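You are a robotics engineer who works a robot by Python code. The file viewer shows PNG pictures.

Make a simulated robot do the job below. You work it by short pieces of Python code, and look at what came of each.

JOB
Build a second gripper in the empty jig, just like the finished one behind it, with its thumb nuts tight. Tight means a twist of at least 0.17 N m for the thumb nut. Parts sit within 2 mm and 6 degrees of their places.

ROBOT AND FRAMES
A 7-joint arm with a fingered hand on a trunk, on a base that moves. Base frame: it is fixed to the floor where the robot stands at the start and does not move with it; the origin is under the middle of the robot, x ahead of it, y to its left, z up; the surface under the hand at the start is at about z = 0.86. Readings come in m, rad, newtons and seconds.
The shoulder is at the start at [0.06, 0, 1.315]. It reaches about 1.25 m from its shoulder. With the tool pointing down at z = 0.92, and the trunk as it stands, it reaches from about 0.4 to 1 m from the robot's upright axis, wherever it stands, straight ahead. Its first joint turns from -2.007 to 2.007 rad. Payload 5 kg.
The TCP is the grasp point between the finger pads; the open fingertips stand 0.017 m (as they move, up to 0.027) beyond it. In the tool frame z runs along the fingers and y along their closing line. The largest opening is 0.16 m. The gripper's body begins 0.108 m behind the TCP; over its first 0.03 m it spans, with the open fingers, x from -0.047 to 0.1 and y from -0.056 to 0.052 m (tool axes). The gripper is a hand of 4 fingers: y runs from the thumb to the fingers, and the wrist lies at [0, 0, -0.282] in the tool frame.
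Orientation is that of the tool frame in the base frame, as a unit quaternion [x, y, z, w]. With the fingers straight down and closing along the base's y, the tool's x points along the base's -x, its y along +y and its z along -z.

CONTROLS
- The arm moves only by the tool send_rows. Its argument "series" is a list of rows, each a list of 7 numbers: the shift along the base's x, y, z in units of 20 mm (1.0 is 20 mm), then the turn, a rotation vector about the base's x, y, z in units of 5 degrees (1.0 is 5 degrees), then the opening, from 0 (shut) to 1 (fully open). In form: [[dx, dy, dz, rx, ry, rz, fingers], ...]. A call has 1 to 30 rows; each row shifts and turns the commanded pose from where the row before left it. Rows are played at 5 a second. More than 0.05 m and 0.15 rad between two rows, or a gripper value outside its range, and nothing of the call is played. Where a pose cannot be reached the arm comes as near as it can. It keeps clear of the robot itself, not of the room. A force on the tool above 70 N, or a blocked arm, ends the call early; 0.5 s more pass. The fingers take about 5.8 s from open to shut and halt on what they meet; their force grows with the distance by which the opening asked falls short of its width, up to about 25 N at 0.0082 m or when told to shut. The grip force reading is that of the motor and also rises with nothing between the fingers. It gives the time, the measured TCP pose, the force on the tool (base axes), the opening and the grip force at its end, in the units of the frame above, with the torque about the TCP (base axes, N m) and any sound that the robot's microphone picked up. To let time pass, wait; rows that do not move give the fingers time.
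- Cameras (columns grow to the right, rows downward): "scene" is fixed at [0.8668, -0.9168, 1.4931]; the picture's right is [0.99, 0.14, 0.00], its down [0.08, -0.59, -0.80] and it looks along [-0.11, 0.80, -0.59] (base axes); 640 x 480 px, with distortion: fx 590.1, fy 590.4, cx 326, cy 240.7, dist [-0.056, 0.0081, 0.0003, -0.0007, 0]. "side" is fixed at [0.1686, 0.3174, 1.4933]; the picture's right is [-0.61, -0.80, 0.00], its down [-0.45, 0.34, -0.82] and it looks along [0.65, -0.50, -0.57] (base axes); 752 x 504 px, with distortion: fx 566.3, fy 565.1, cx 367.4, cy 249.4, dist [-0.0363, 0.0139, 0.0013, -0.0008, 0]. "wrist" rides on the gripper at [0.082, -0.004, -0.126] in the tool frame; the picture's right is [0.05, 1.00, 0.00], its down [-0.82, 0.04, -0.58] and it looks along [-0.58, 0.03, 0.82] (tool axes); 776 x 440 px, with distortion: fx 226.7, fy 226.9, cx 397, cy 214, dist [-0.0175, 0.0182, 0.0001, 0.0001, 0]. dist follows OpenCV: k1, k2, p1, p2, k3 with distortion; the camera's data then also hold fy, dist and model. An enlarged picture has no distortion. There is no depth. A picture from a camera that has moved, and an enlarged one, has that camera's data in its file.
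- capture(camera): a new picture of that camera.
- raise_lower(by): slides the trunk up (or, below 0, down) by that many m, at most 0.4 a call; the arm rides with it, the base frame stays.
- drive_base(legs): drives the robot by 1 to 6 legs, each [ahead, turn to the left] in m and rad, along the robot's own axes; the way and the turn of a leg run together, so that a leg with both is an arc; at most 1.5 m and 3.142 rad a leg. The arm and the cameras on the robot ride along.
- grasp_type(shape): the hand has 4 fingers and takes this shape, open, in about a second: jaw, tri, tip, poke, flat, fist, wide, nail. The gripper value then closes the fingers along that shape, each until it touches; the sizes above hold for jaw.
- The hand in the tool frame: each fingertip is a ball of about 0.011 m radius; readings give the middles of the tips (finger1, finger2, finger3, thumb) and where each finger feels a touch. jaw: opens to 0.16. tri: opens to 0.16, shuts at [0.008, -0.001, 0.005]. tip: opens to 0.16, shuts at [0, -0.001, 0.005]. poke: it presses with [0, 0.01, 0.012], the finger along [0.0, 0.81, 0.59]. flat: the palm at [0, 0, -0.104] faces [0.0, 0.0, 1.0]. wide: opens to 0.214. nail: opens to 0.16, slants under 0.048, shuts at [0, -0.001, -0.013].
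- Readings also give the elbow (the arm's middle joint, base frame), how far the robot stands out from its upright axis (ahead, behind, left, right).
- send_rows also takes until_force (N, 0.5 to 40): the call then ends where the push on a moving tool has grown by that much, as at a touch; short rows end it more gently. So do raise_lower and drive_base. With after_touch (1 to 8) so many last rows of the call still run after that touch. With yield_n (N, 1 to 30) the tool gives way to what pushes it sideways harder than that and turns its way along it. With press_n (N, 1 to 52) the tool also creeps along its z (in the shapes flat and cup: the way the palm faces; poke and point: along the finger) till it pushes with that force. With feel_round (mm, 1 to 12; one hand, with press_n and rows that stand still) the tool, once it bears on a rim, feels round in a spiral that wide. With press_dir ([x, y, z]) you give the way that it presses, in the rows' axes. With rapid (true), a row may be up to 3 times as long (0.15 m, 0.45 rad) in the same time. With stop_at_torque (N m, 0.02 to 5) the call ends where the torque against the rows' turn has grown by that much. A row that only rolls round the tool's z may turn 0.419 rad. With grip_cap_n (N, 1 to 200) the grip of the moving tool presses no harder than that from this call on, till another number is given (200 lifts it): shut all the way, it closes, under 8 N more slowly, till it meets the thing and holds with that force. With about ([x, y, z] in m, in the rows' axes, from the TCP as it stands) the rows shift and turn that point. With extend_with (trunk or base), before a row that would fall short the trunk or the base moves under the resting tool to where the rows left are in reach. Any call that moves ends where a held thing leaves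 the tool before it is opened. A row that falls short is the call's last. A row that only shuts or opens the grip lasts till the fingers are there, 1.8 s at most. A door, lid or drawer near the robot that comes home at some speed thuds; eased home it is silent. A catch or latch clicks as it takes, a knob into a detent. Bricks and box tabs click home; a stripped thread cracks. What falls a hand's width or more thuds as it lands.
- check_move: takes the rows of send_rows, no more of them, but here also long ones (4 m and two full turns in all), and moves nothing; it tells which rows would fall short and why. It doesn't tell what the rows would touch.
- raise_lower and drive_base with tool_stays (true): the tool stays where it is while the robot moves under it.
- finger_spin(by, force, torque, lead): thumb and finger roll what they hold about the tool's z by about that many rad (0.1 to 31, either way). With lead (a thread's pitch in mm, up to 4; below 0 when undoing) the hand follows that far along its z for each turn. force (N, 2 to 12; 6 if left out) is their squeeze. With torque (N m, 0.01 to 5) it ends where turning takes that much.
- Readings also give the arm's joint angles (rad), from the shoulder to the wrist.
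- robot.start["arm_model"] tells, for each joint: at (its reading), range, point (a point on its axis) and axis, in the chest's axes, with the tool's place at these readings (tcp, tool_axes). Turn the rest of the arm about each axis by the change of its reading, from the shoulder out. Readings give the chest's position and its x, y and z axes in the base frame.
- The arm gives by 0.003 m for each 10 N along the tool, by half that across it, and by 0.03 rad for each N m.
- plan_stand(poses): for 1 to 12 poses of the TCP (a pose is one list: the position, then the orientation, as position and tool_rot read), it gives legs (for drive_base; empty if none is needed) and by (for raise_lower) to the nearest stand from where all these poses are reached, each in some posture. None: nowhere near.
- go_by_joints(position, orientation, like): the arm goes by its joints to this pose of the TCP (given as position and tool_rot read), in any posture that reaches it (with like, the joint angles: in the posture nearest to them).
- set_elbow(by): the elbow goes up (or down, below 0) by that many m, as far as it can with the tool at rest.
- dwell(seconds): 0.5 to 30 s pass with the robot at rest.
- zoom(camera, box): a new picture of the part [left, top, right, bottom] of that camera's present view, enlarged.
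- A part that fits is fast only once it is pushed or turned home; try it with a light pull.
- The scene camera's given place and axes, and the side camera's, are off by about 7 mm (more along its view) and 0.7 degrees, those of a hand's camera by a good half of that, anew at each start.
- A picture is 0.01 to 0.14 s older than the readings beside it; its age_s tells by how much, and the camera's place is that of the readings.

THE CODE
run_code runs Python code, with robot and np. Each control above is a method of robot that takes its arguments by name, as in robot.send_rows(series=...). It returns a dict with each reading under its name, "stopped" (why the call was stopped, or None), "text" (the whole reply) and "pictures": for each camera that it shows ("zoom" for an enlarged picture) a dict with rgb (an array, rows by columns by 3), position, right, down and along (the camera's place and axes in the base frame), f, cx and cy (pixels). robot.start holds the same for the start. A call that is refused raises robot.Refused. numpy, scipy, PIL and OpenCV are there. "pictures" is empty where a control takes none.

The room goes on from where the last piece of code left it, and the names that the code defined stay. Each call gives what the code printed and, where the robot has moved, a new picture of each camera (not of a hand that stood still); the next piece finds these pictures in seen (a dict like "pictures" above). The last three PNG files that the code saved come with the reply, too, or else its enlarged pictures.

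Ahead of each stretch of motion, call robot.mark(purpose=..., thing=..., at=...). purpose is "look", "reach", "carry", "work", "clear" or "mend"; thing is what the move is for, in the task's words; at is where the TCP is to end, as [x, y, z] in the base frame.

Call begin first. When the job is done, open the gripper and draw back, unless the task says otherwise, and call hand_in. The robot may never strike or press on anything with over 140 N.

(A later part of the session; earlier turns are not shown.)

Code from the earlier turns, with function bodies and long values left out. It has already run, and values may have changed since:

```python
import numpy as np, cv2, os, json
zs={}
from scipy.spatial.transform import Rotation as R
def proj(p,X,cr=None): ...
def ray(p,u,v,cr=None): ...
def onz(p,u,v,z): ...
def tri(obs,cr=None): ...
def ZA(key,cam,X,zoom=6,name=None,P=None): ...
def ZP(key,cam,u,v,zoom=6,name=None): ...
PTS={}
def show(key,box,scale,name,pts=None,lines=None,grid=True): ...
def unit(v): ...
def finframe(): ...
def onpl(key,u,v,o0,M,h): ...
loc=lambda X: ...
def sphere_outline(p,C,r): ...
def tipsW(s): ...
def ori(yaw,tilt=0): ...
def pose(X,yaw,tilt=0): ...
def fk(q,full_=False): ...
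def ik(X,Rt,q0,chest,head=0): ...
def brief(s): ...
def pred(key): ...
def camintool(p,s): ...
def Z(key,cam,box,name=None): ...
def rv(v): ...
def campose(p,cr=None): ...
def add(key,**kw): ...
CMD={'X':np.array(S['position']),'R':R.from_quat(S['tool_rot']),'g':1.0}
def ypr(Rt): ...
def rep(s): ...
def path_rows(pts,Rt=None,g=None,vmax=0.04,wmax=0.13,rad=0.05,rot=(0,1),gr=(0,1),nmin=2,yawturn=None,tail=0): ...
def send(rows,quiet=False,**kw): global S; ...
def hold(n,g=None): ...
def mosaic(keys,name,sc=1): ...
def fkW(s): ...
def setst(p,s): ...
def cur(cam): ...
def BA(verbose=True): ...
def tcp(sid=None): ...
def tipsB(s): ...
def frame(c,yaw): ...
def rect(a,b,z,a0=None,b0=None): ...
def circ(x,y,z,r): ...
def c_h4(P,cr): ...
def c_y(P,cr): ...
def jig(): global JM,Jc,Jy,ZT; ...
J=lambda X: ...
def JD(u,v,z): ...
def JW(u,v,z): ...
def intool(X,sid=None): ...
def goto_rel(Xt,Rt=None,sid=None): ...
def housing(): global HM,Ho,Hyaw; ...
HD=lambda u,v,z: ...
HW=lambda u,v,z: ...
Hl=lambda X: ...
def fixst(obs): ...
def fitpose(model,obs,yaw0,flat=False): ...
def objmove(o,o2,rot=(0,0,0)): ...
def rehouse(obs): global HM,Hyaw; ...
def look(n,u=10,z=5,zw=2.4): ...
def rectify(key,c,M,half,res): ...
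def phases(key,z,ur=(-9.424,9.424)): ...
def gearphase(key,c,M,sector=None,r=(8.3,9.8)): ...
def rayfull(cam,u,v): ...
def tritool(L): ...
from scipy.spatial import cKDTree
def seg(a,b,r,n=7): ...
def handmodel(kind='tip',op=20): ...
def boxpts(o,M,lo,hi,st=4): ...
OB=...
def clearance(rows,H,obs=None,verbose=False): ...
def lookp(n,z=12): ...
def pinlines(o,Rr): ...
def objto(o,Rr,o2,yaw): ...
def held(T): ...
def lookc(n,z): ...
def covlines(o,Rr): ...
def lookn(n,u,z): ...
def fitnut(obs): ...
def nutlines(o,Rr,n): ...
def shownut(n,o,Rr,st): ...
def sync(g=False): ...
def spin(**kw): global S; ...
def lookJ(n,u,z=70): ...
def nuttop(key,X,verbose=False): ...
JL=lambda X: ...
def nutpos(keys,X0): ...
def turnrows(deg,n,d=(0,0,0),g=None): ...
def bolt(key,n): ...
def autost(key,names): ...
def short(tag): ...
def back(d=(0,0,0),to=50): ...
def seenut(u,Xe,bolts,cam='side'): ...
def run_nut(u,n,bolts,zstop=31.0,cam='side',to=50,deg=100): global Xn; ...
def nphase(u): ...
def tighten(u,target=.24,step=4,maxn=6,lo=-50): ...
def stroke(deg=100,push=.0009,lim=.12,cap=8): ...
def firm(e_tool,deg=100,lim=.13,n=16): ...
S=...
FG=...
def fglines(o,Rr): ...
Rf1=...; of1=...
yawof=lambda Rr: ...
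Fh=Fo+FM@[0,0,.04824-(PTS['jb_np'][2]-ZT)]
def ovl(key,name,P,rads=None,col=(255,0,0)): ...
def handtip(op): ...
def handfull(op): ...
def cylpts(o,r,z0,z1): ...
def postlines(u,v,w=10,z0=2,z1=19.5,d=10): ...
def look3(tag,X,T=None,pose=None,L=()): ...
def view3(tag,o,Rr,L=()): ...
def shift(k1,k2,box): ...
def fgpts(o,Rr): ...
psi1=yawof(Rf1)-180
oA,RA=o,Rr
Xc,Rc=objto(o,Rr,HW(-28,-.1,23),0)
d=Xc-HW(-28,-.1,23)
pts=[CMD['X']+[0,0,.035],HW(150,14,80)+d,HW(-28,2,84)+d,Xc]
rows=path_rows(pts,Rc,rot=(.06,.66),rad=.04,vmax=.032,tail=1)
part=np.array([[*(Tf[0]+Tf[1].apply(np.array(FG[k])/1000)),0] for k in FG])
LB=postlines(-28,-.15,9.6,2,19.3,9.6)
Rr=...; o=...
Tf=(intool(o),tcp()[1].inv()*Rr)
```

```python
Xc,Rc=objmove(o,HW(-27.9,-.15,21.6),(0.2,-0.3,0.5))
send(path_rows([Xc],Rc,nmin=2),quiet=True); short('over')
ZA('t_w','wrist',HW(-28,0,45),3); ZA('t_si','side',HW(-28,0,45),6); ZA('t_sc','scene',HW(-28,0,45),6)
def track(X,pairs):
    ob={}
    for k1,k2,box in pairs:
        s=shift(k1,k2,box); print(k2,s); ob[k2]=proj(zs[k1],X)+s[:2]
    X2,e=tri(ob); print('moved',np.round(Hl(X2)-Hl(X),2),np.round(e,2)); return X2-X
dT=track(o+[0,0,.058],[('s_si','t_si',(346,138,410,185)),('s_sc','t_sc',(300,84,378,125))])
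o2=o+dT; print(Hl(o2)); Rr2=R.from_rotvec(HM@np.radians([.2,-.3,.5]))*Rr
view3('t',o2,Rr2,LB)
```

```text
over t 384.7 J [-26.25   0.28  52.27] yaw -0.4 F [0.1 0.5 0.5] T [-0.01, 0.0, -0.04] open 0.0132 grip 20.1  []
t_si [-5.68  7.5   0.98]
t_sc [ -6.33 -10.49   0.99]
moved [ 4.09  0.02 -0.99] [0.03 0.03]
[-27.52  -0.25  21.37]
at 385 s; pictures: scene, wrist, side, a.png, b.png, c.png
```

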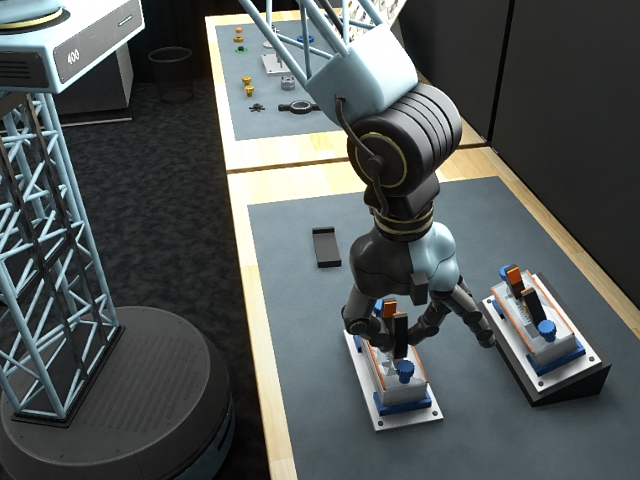

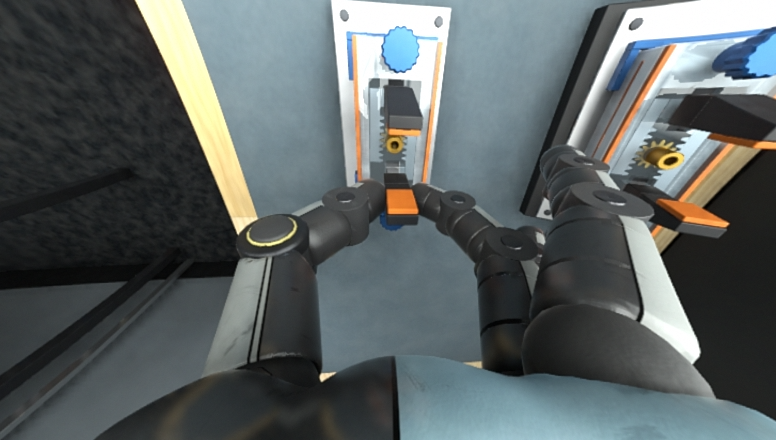

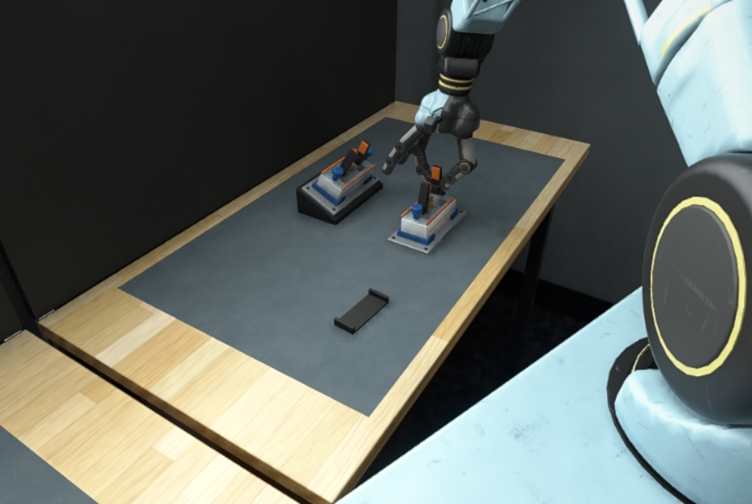

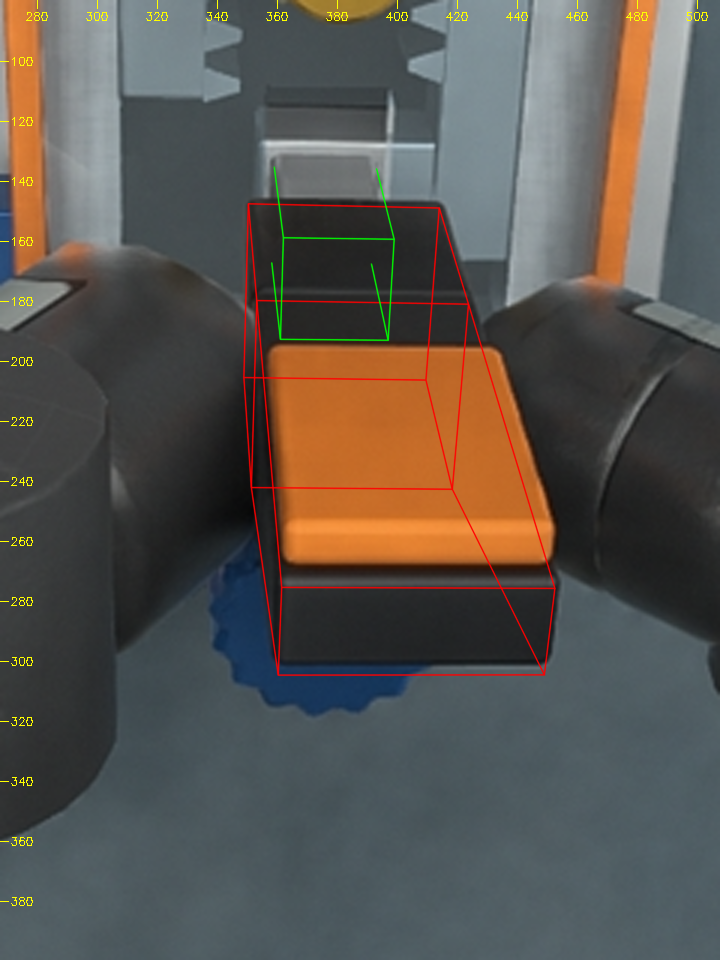

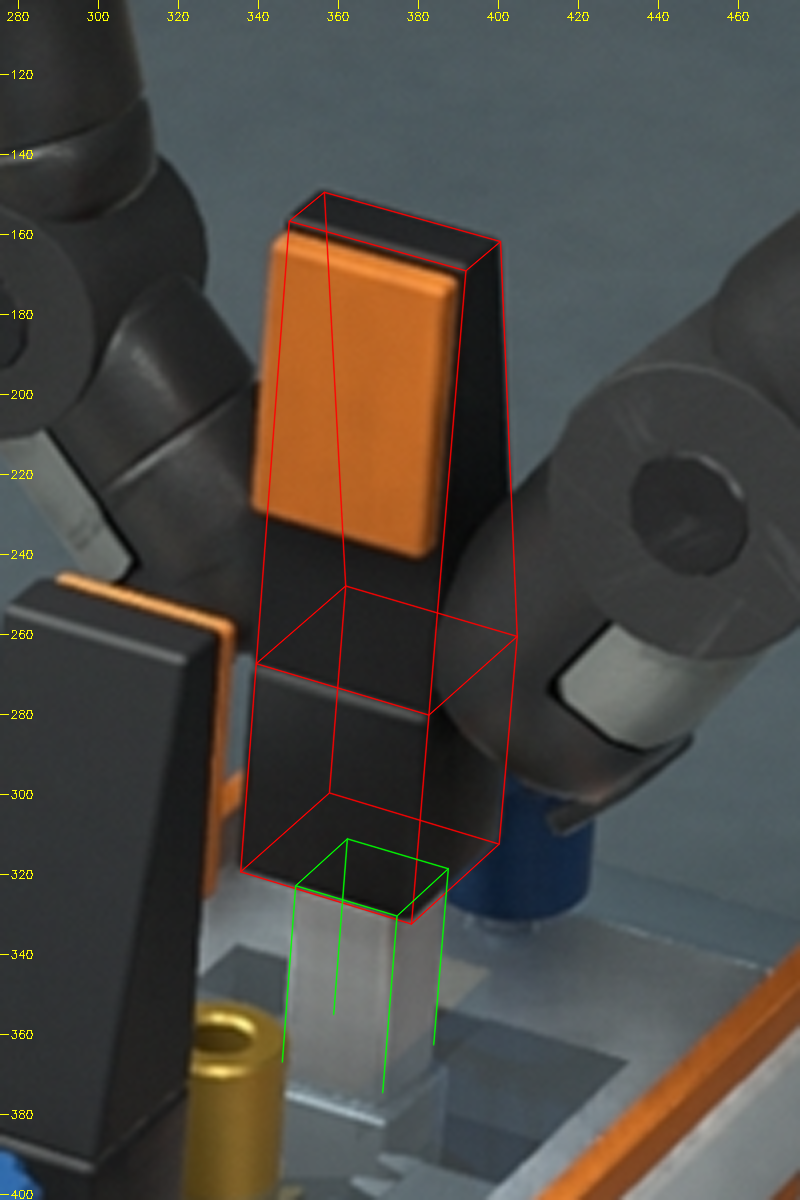

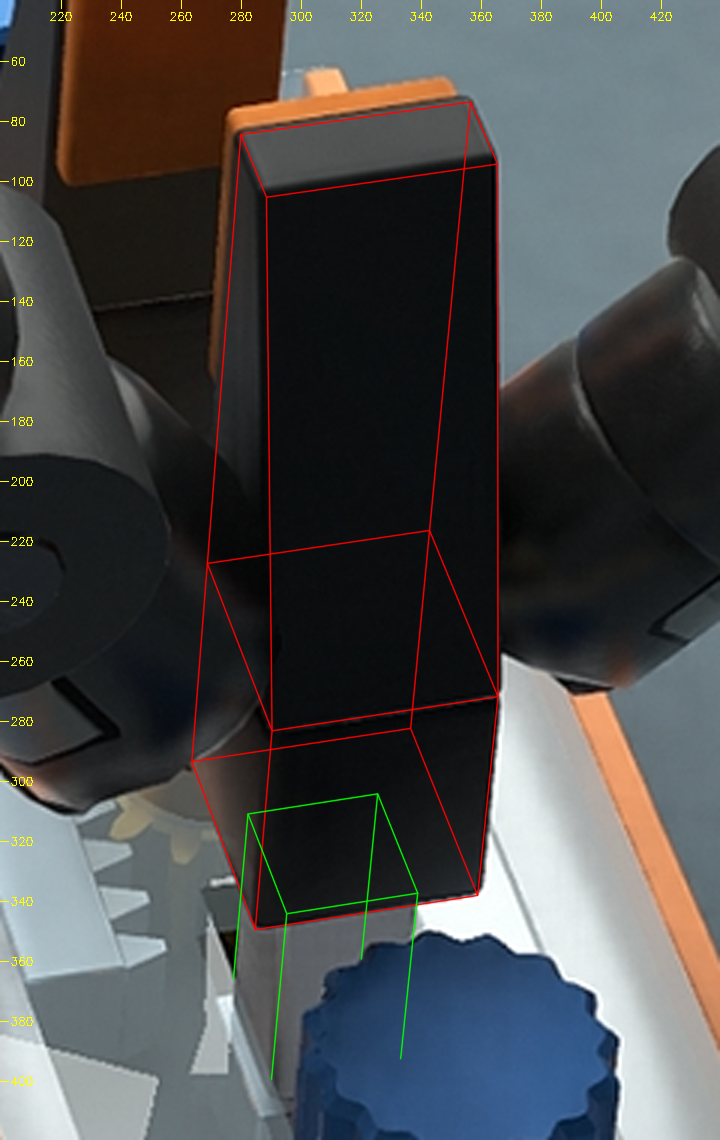

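```python
rows=[[*map(float,HD(-.45,0.05,-1.2)/.02),0,0,0,0.]]+[[0,0,-.00287/.02,0,0,0,0.]]*6
send(rows,quiet=True,until_force=5); short('down')
ZA('u_w','wrist',HW(-10,0,35),3); ZA('u_si','side',HW(-10,0,35),6); ZA('u_sc','scene',HW(-10,0,35),6)
oB=HW(-28,-.15,6.3); RB=R.from_matrix(HM); oA=HW(29.7,-.5,6.3)
L=fglines(oB,RB)+fglines(oA,RA)
show('u_si',(256,100,496,400),4,'a',lines=L); show('u_sc',(180,0,480,460),3,'b',lines=L)
```

```text
down t 386.9 J [-26.8   -0.05  35.97] yaw -0.4 F [0.3 0.6 1.9] T [-0.01, 0.01, 0.0] open 0.0133 grip 20.2 stopped in row 7: the force on the tool changed by as much as was asked; the commanded pose now lies on the row's line, as far along as the tool got ['heard: snap']
at 387 s; pictures: scene, wrist, side, a.png, b.png
```

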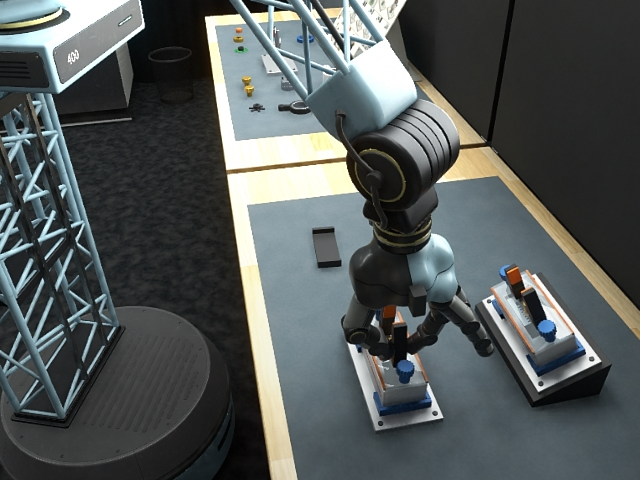

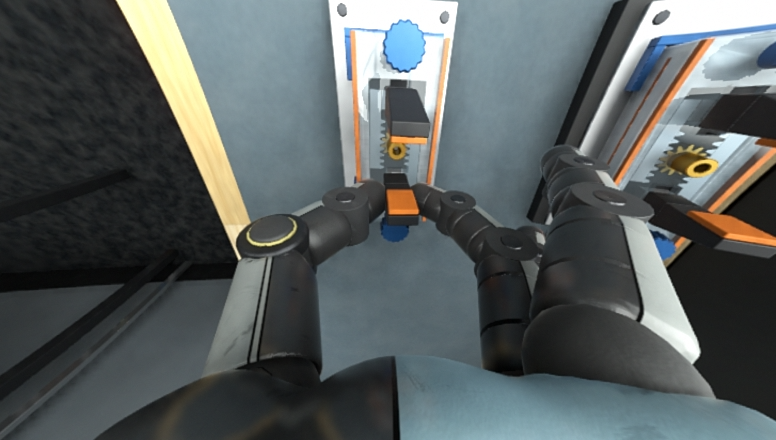

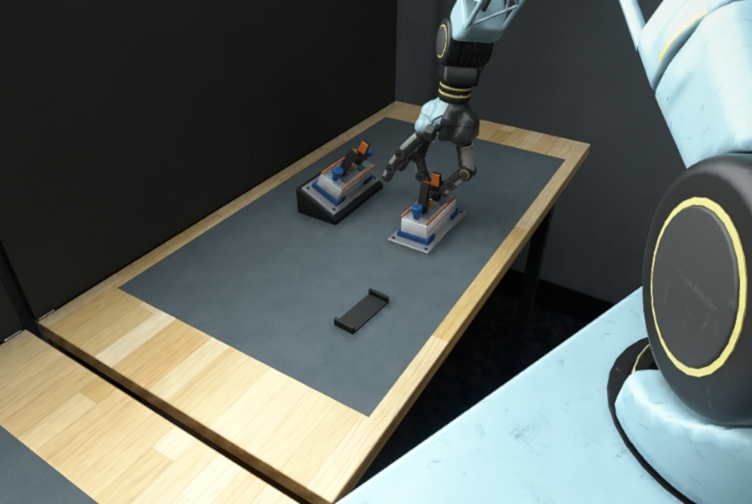

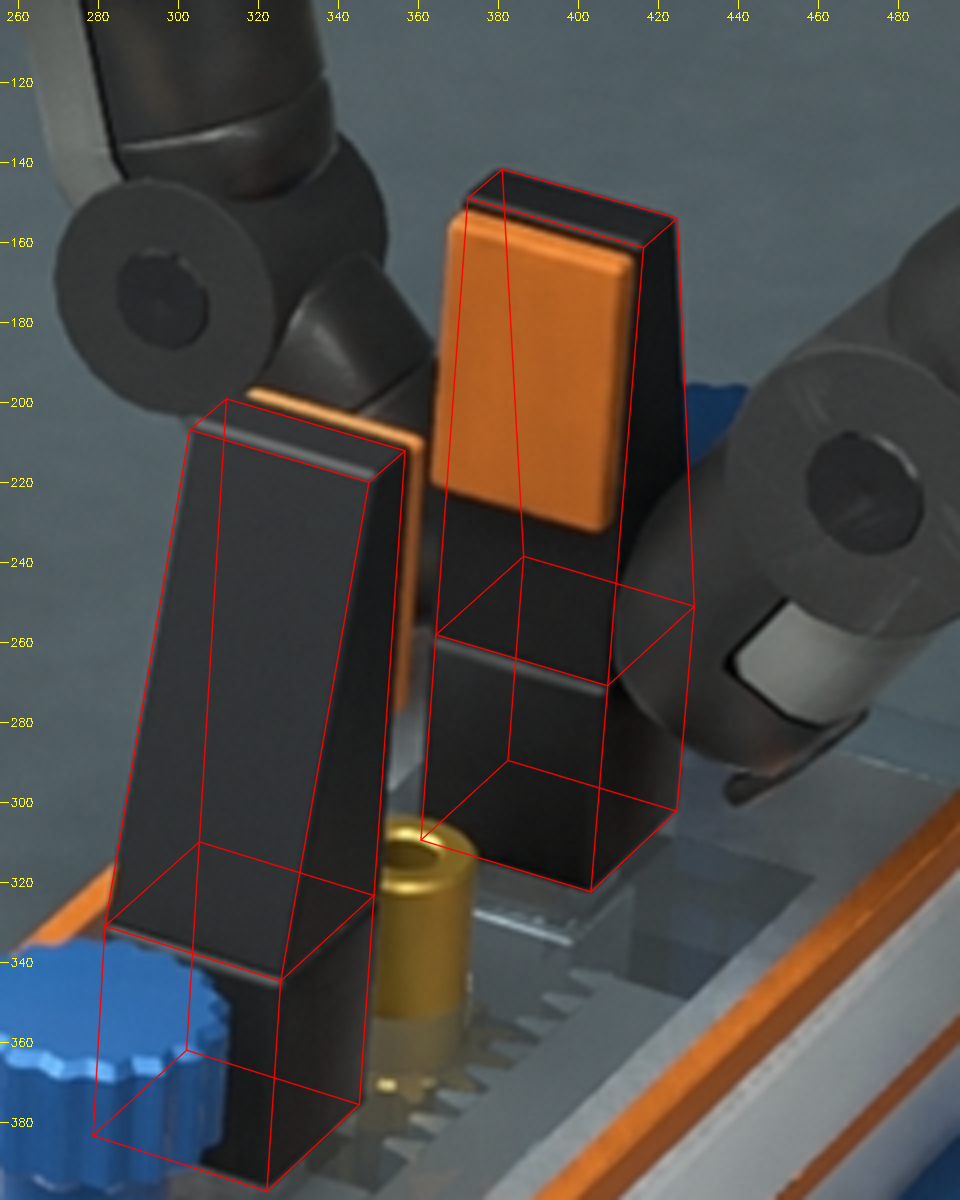

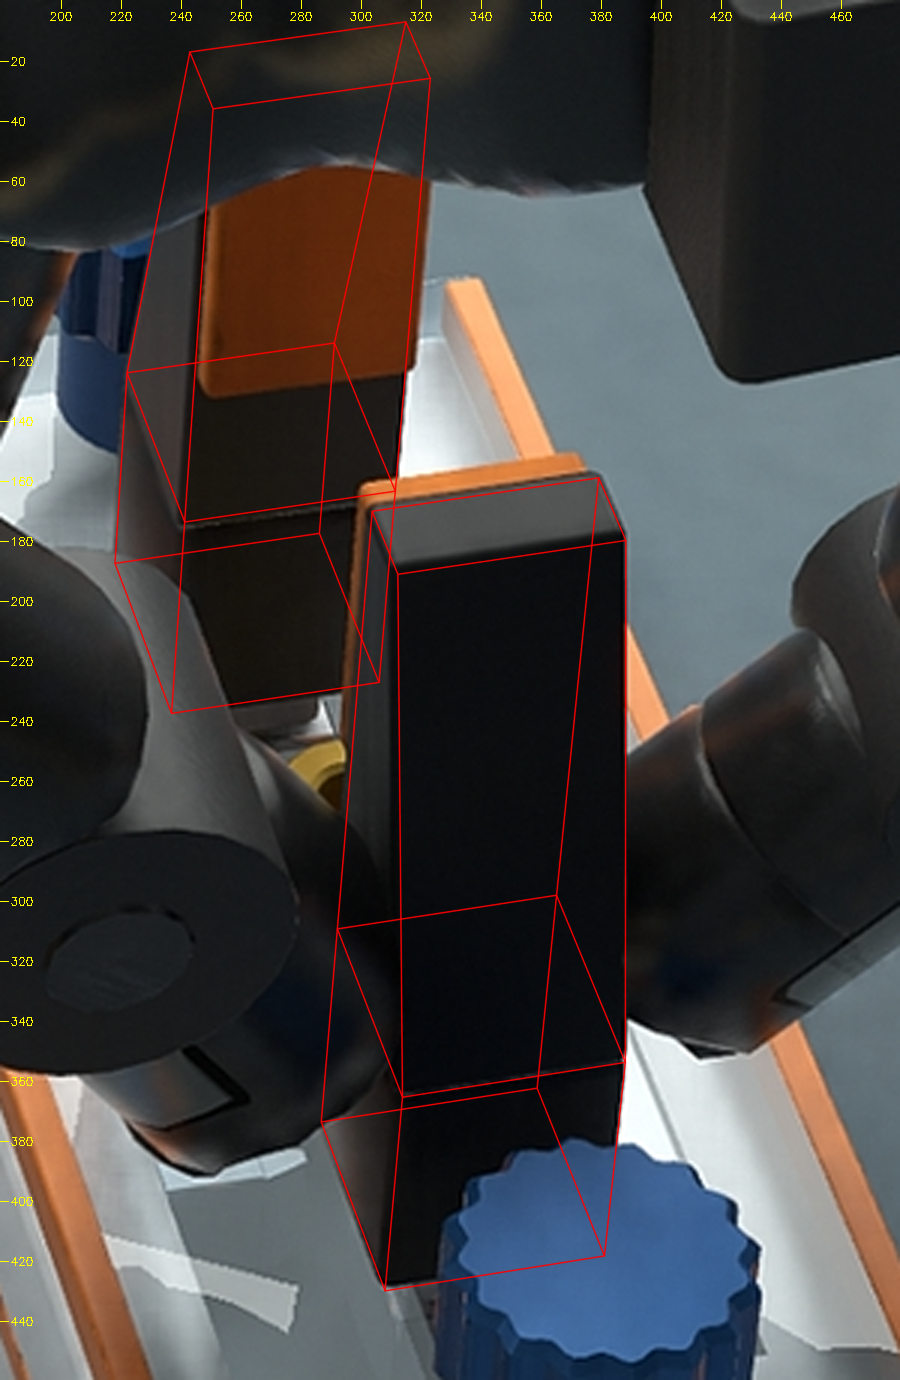

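```python
robot.mark(purpose='work',thing='finger',at=[float(x) for x in CMD['X']+HD(-2.6,0,1.8)])
rows=[[*map(float,HD(-1.3,0,.35)/.02),0,0,0,0.]]*2+[[0,0,.0011/.02,0,0,0,0.]]+hold(3)
send(rows,quiet=True); short('slide+pull'); print(S.get('mean force'))
ZA('v_w','wrist',HW(-10,0,35),3); ZA('v_si','side',HW(-10,0,35),6); ZA('v_sc','scene',HW(-10,0,35),6)
dB=track(oB+[0,0,.058],[('u_si','v_si',(366,138,430,180)),('u_sc','v_sc',(305,155,395,200))])
dA=track(oA+[0,0,.04],[('u_si','v_si',(300,205,352,240)),('u_sc','v_sc',(235,90,325,140))])
dN=track(HW(-56,0,30),[('u_si','v_si',(250,345,300,400)),('u_sc','v_sc',(340,400,440,462))])
oB2,oA2=oB+dB,oA+dA; L=fglines(oB2,RB)+fglines(oA2,RA)
show('v_si',(256,100,496,400),4,'a',lines=L); show('v_sc',(180,0,480,460),3,'b',lines=L)
```

```text
slide+pull t 388.2 J [-29.83   0.1   37.97] yaw -0.4 F [ 0.6 -0.1 -1. ] T [0.0, -0.02, -0.03] open 0.0131 grip 19.8  []
[0.06, 0.55, -1.71]
v_si [ 3.61 -3.94  0.99]
v_sc [3.6  7.09 0.95]
moved [-2.48  0.04  0.4 ] [0.02 0.02]
v_si [ 0.04 -0.02  1.  ]
v_sc [0.03 0.07 0.99]
moved [-0.02  0.    0.  ] [0. 0.]
v_si [0. 0. 1.]
v_sc [0.   0.04 0.99]
moved [-0.01 -0.    0.  ] [0. 0.]
at 388 s; pictures: scene, wrist, side, a.png, b.png
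```

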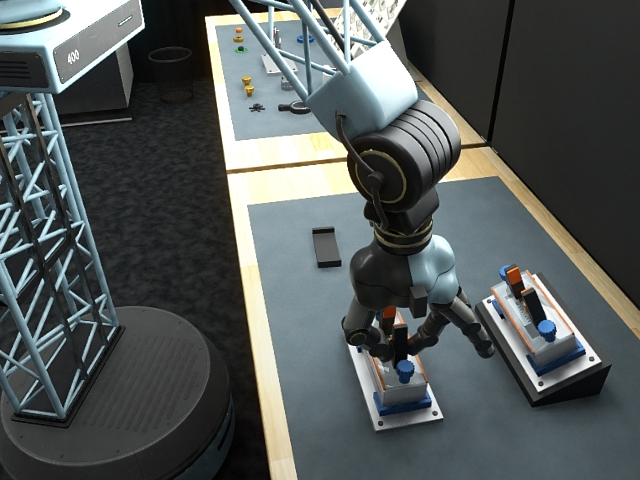

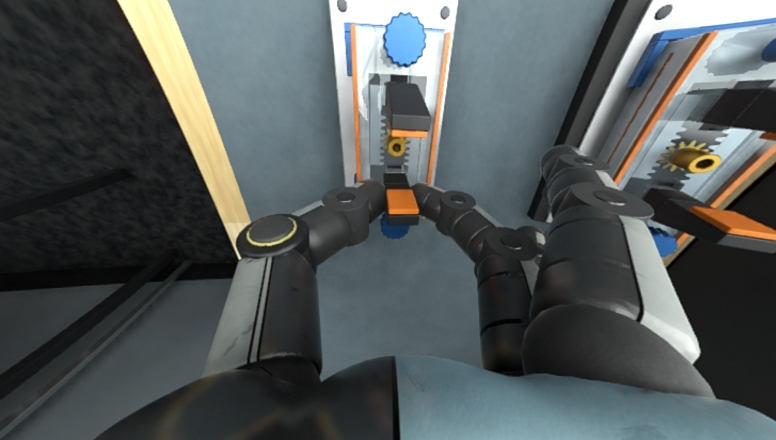

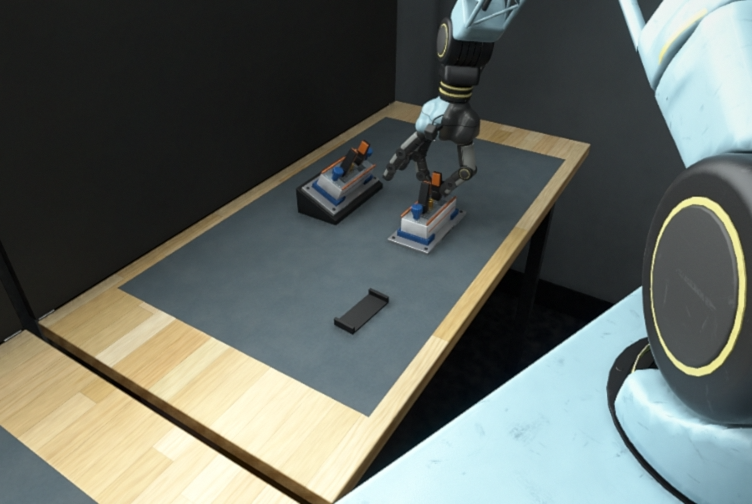

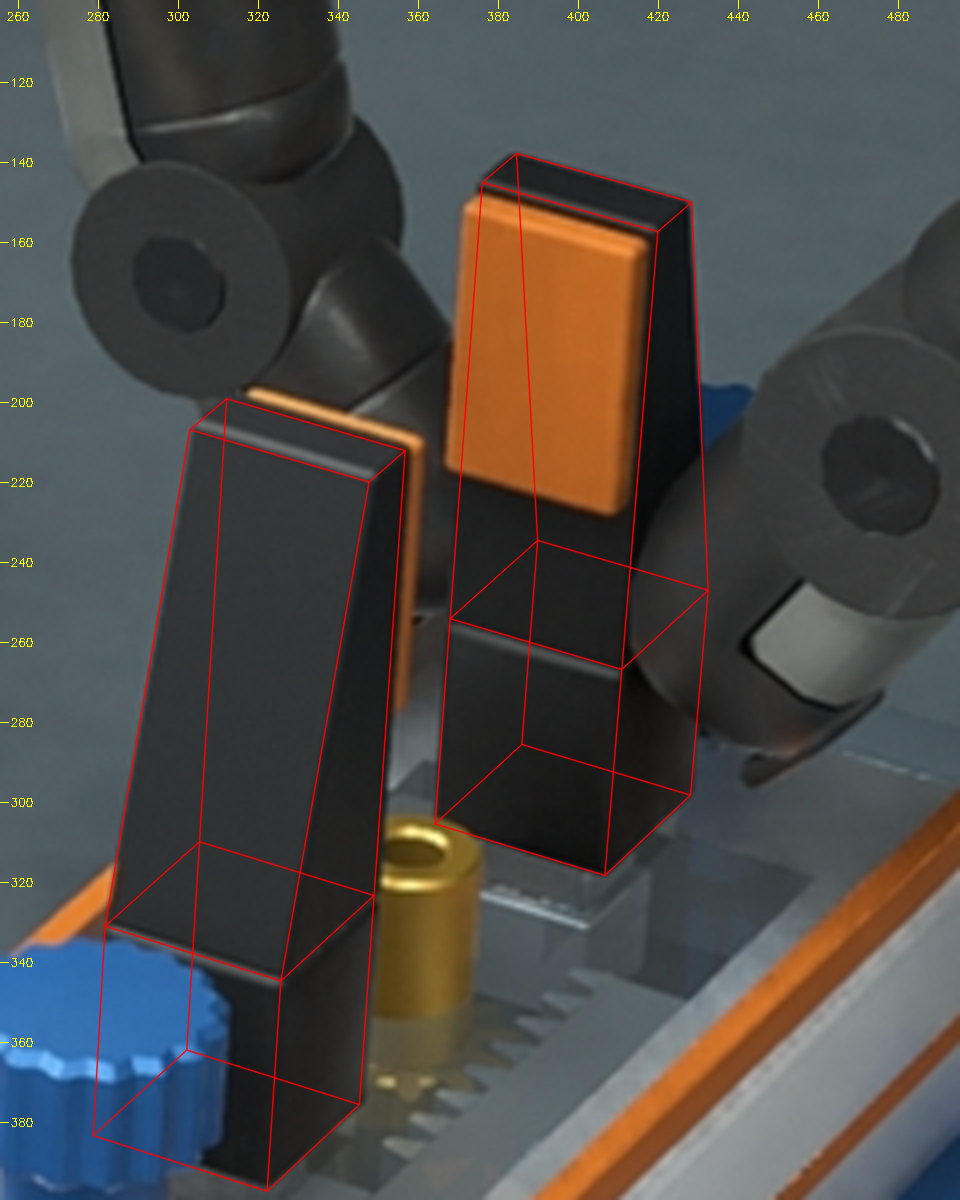

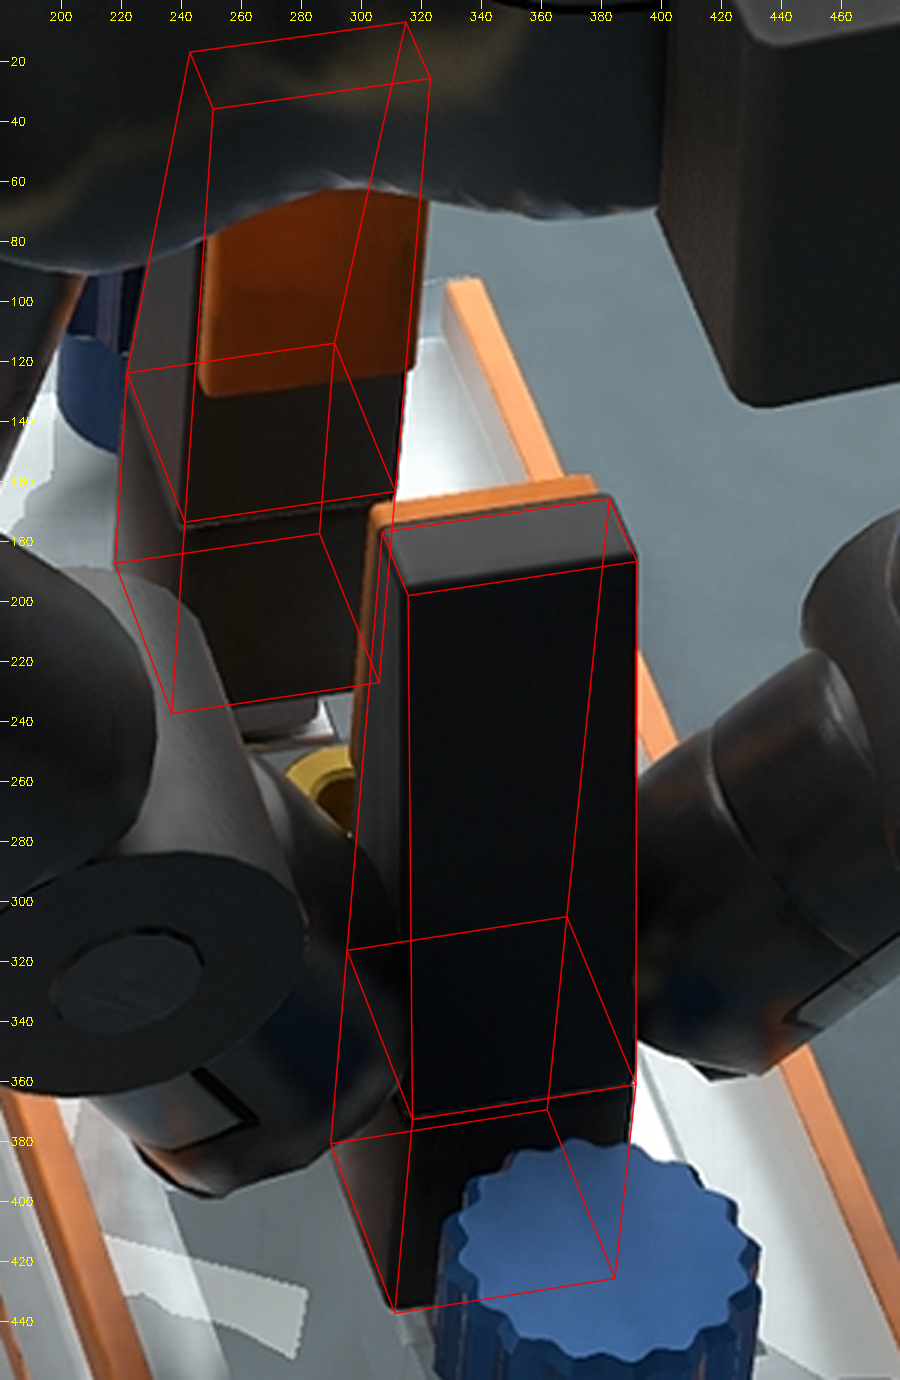

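```python
OB['fB']=fgpts(HW(-30.1,-.1,6.3),RB); OB['fA']=fgpts(HW(29.2,-.5,6.3),RA)
def leave():
    pts=[CMD['X']+HD(-14,0,66),CMD['X']+HD(-14,70,135)]
    return pts,path_rows(pts,None,.05/.16,gr=(.1,.9),rad=.025,vmax=.03,tail=1)
g0=CMD['g']; CMD['g']=.032/.16; pts,rows=leave(); CMD['g']=g0
H=handfull(31); X=CMD['X'].copy(); mins={}
for r in rows:
    for _ in range(4):
        X=X+np.array(r[:3])*.005; C=X+CMD['R'].apply(H[:,:3])
        for k in ('finished','fA','fB','nutB'): mins[k]=min(mins.get(k,1e9),(cKDTree(OB[k]).query(C)[0]-H[:,3]).min()*1000)
print(mins); assert mins['finished']>8 and mins['fB']>3 and mins['nutB']>5
robot.mark(purpose='clear',thing='finger',at=[float(x) for x in pts[-1]])
send(hold(1,.032/.16),quiet=True); short('open'); assert S['opening']>.029
pts,rows=leave(); send(rows,quiet=True); short('away')
ZA('w_si','side',HW(0,0,20),6,'a'); ZA('w_sc','scene',HW(0,0,15),4,'b'); ZP('w_F','side',345,180,6,'c')
print('finished gripper diff',np.abs(zs['w_F']['rgb'].astype(float)-zs['F_si']['rgb']).mean())
```

```text
{'finished': np.float64(18.672968312282894), 'fA': np.float64(38.990579393304685), 'fB': np.float64(5.840274394289647), 'nutB': np.float64(14.148424524221324)}
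open t 389.9 J [-28.68  -0.53  37.97] yaw -0.4 F [-0.5  0.4  0.3] T [0.02, 0.02, 0.0] open 0.0319 grip 0.1  []
away t 392.0 J [-42.08  70.69 172.27] yaw 0.0 F [ 0.2  0.9 -1.1] T [0.0, 0.01, 0.0] open 0.0492 grip 0.1  []
finished gripper diff 8.692701063124797
at 392 s; pictures: scene, wrist, side, a.png, b.png, c.png
```

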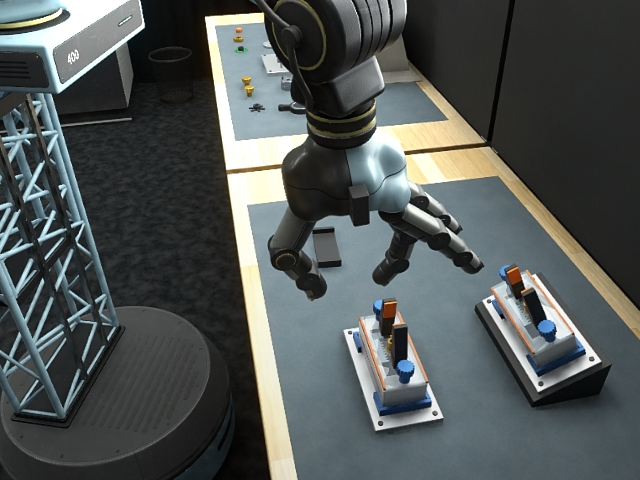

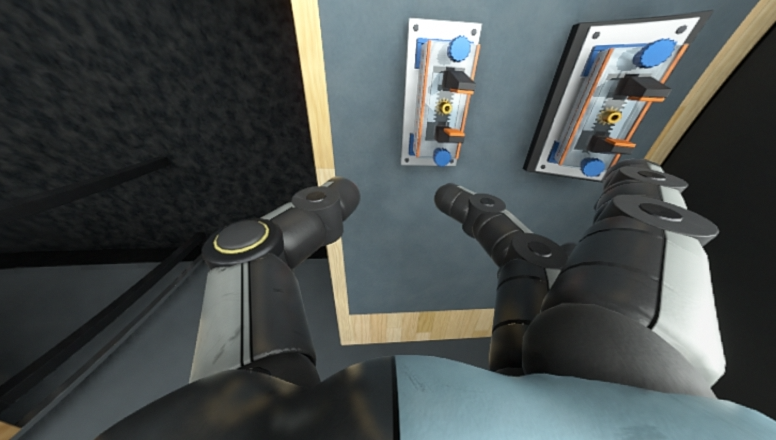

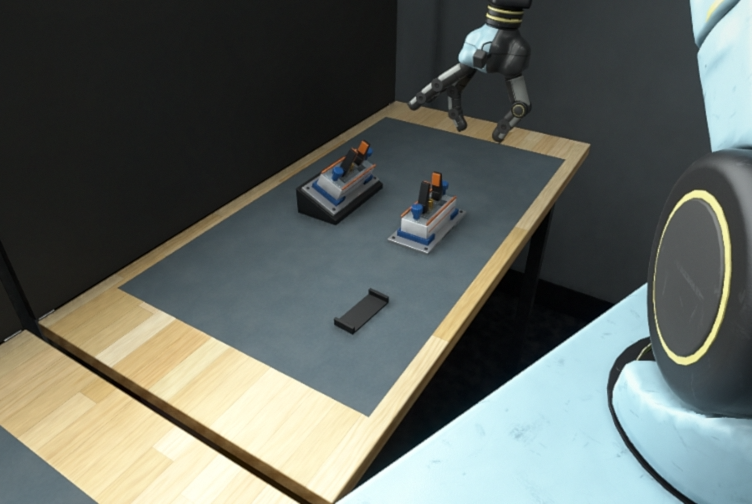

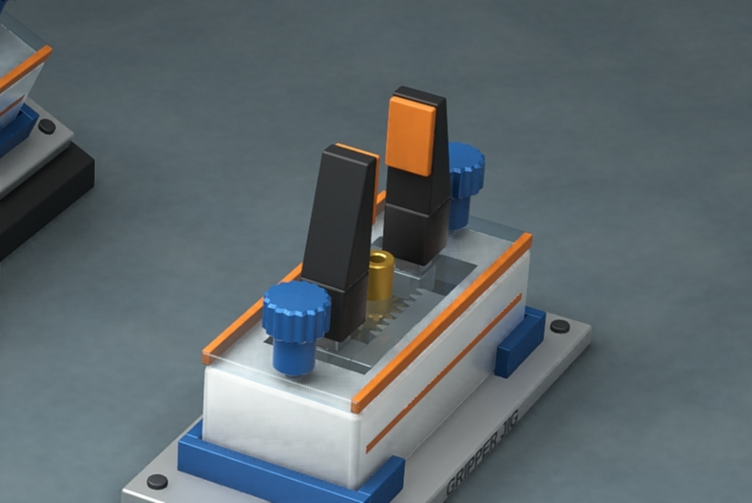

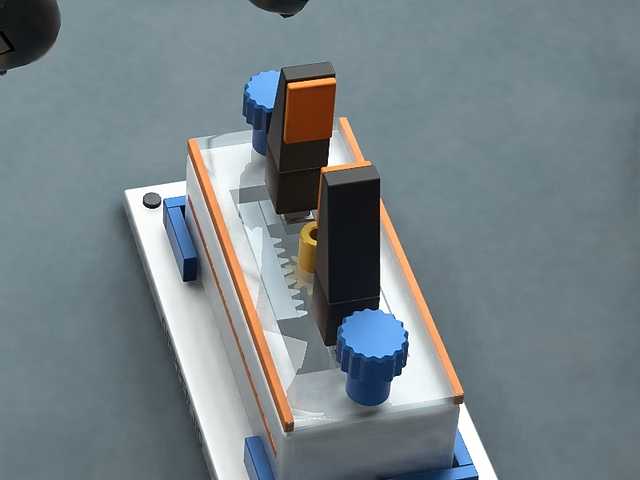

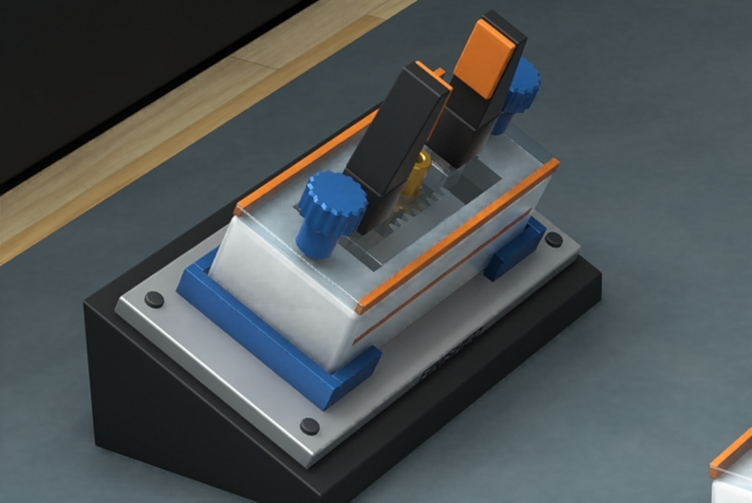

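```python
for nm,b in {'fingerA':(380,55,460,140),'fingerB':(450,20,530,100),'nutA':(295,168,370,260),'housing':(215,230,370,370)}.items(): print(nm,shift('F_si','w_F',b))
ZA('x_sc','scene',HW(0,0,30),5.5); ZA('x_w','wrist',HW(0,-100,20),2.2,'c')
L=fglines(HW(30,0,6),R.from_matrix(HM)*R.from_euler('z',180,degrees=True))+fglines(HW(-30,0,6),RB)+[([PTS['N'+k] for k in 'abcda'],(0,255,0))]
show('w_si',(236,70,516,400),3,'a',lines=L); show('x_sc',(170,20,470,480),2,'b',lines=L)
print(Fh)
nB=nutpos(['j_si','j_sc'],HW(-56,0,30.8))
for nm,uv,k in (('nutA',(296.5,297),'w_si'),): print(nm,Hl(onz(k,*uv,Ho[2]+.0308)))
```

```text
fingerA [-0.02  0.06  0.98]
fingerB [0.02 0.08 0.99]
nutA [-0.02  0.04  0.99]
housing [-0.02  0.07  0.99]
[ 1.0496 -0.3112  0.9401]
nut [-55.87   0.48  30.97] [0.05 0.05] {'j_si': (14.5, 11.65), 'j_sc': (13.5, 18.0)}
nutA [56.23 -0.1  30.8 ]
at 392 s; pictures: c.png, a.png, b.png
```

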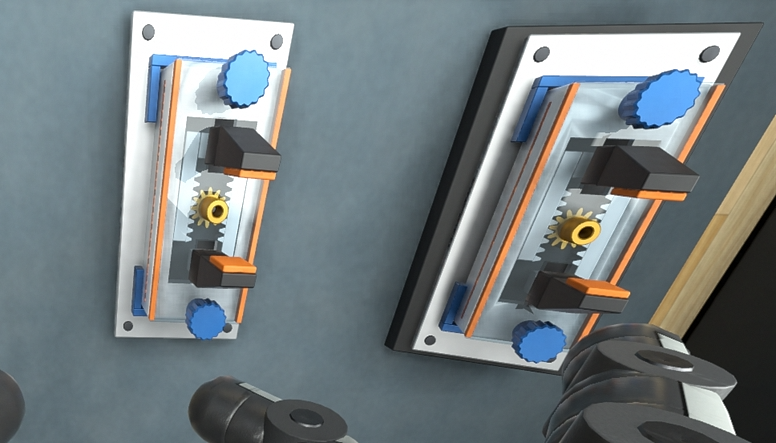

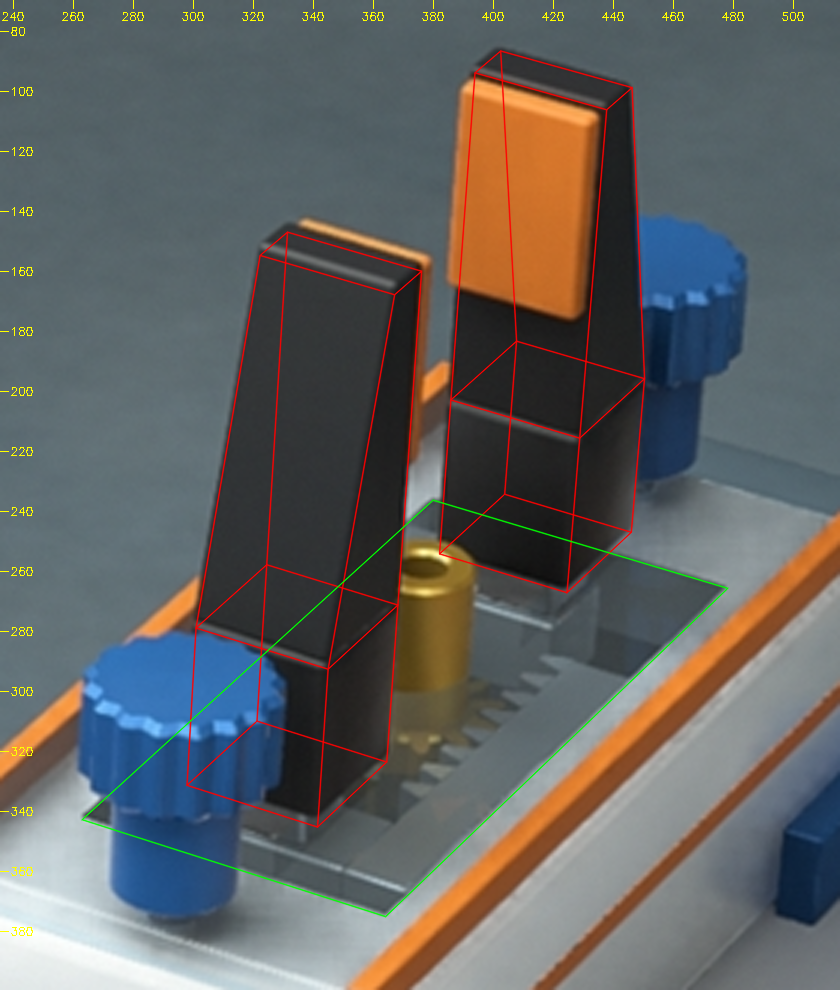

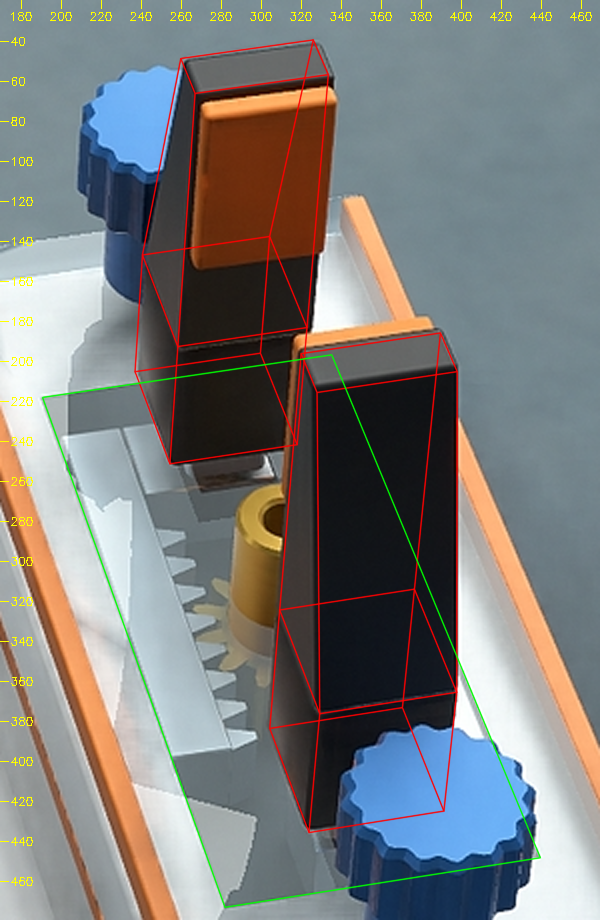

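Request:
hand_in()

```text
Handed in.
```

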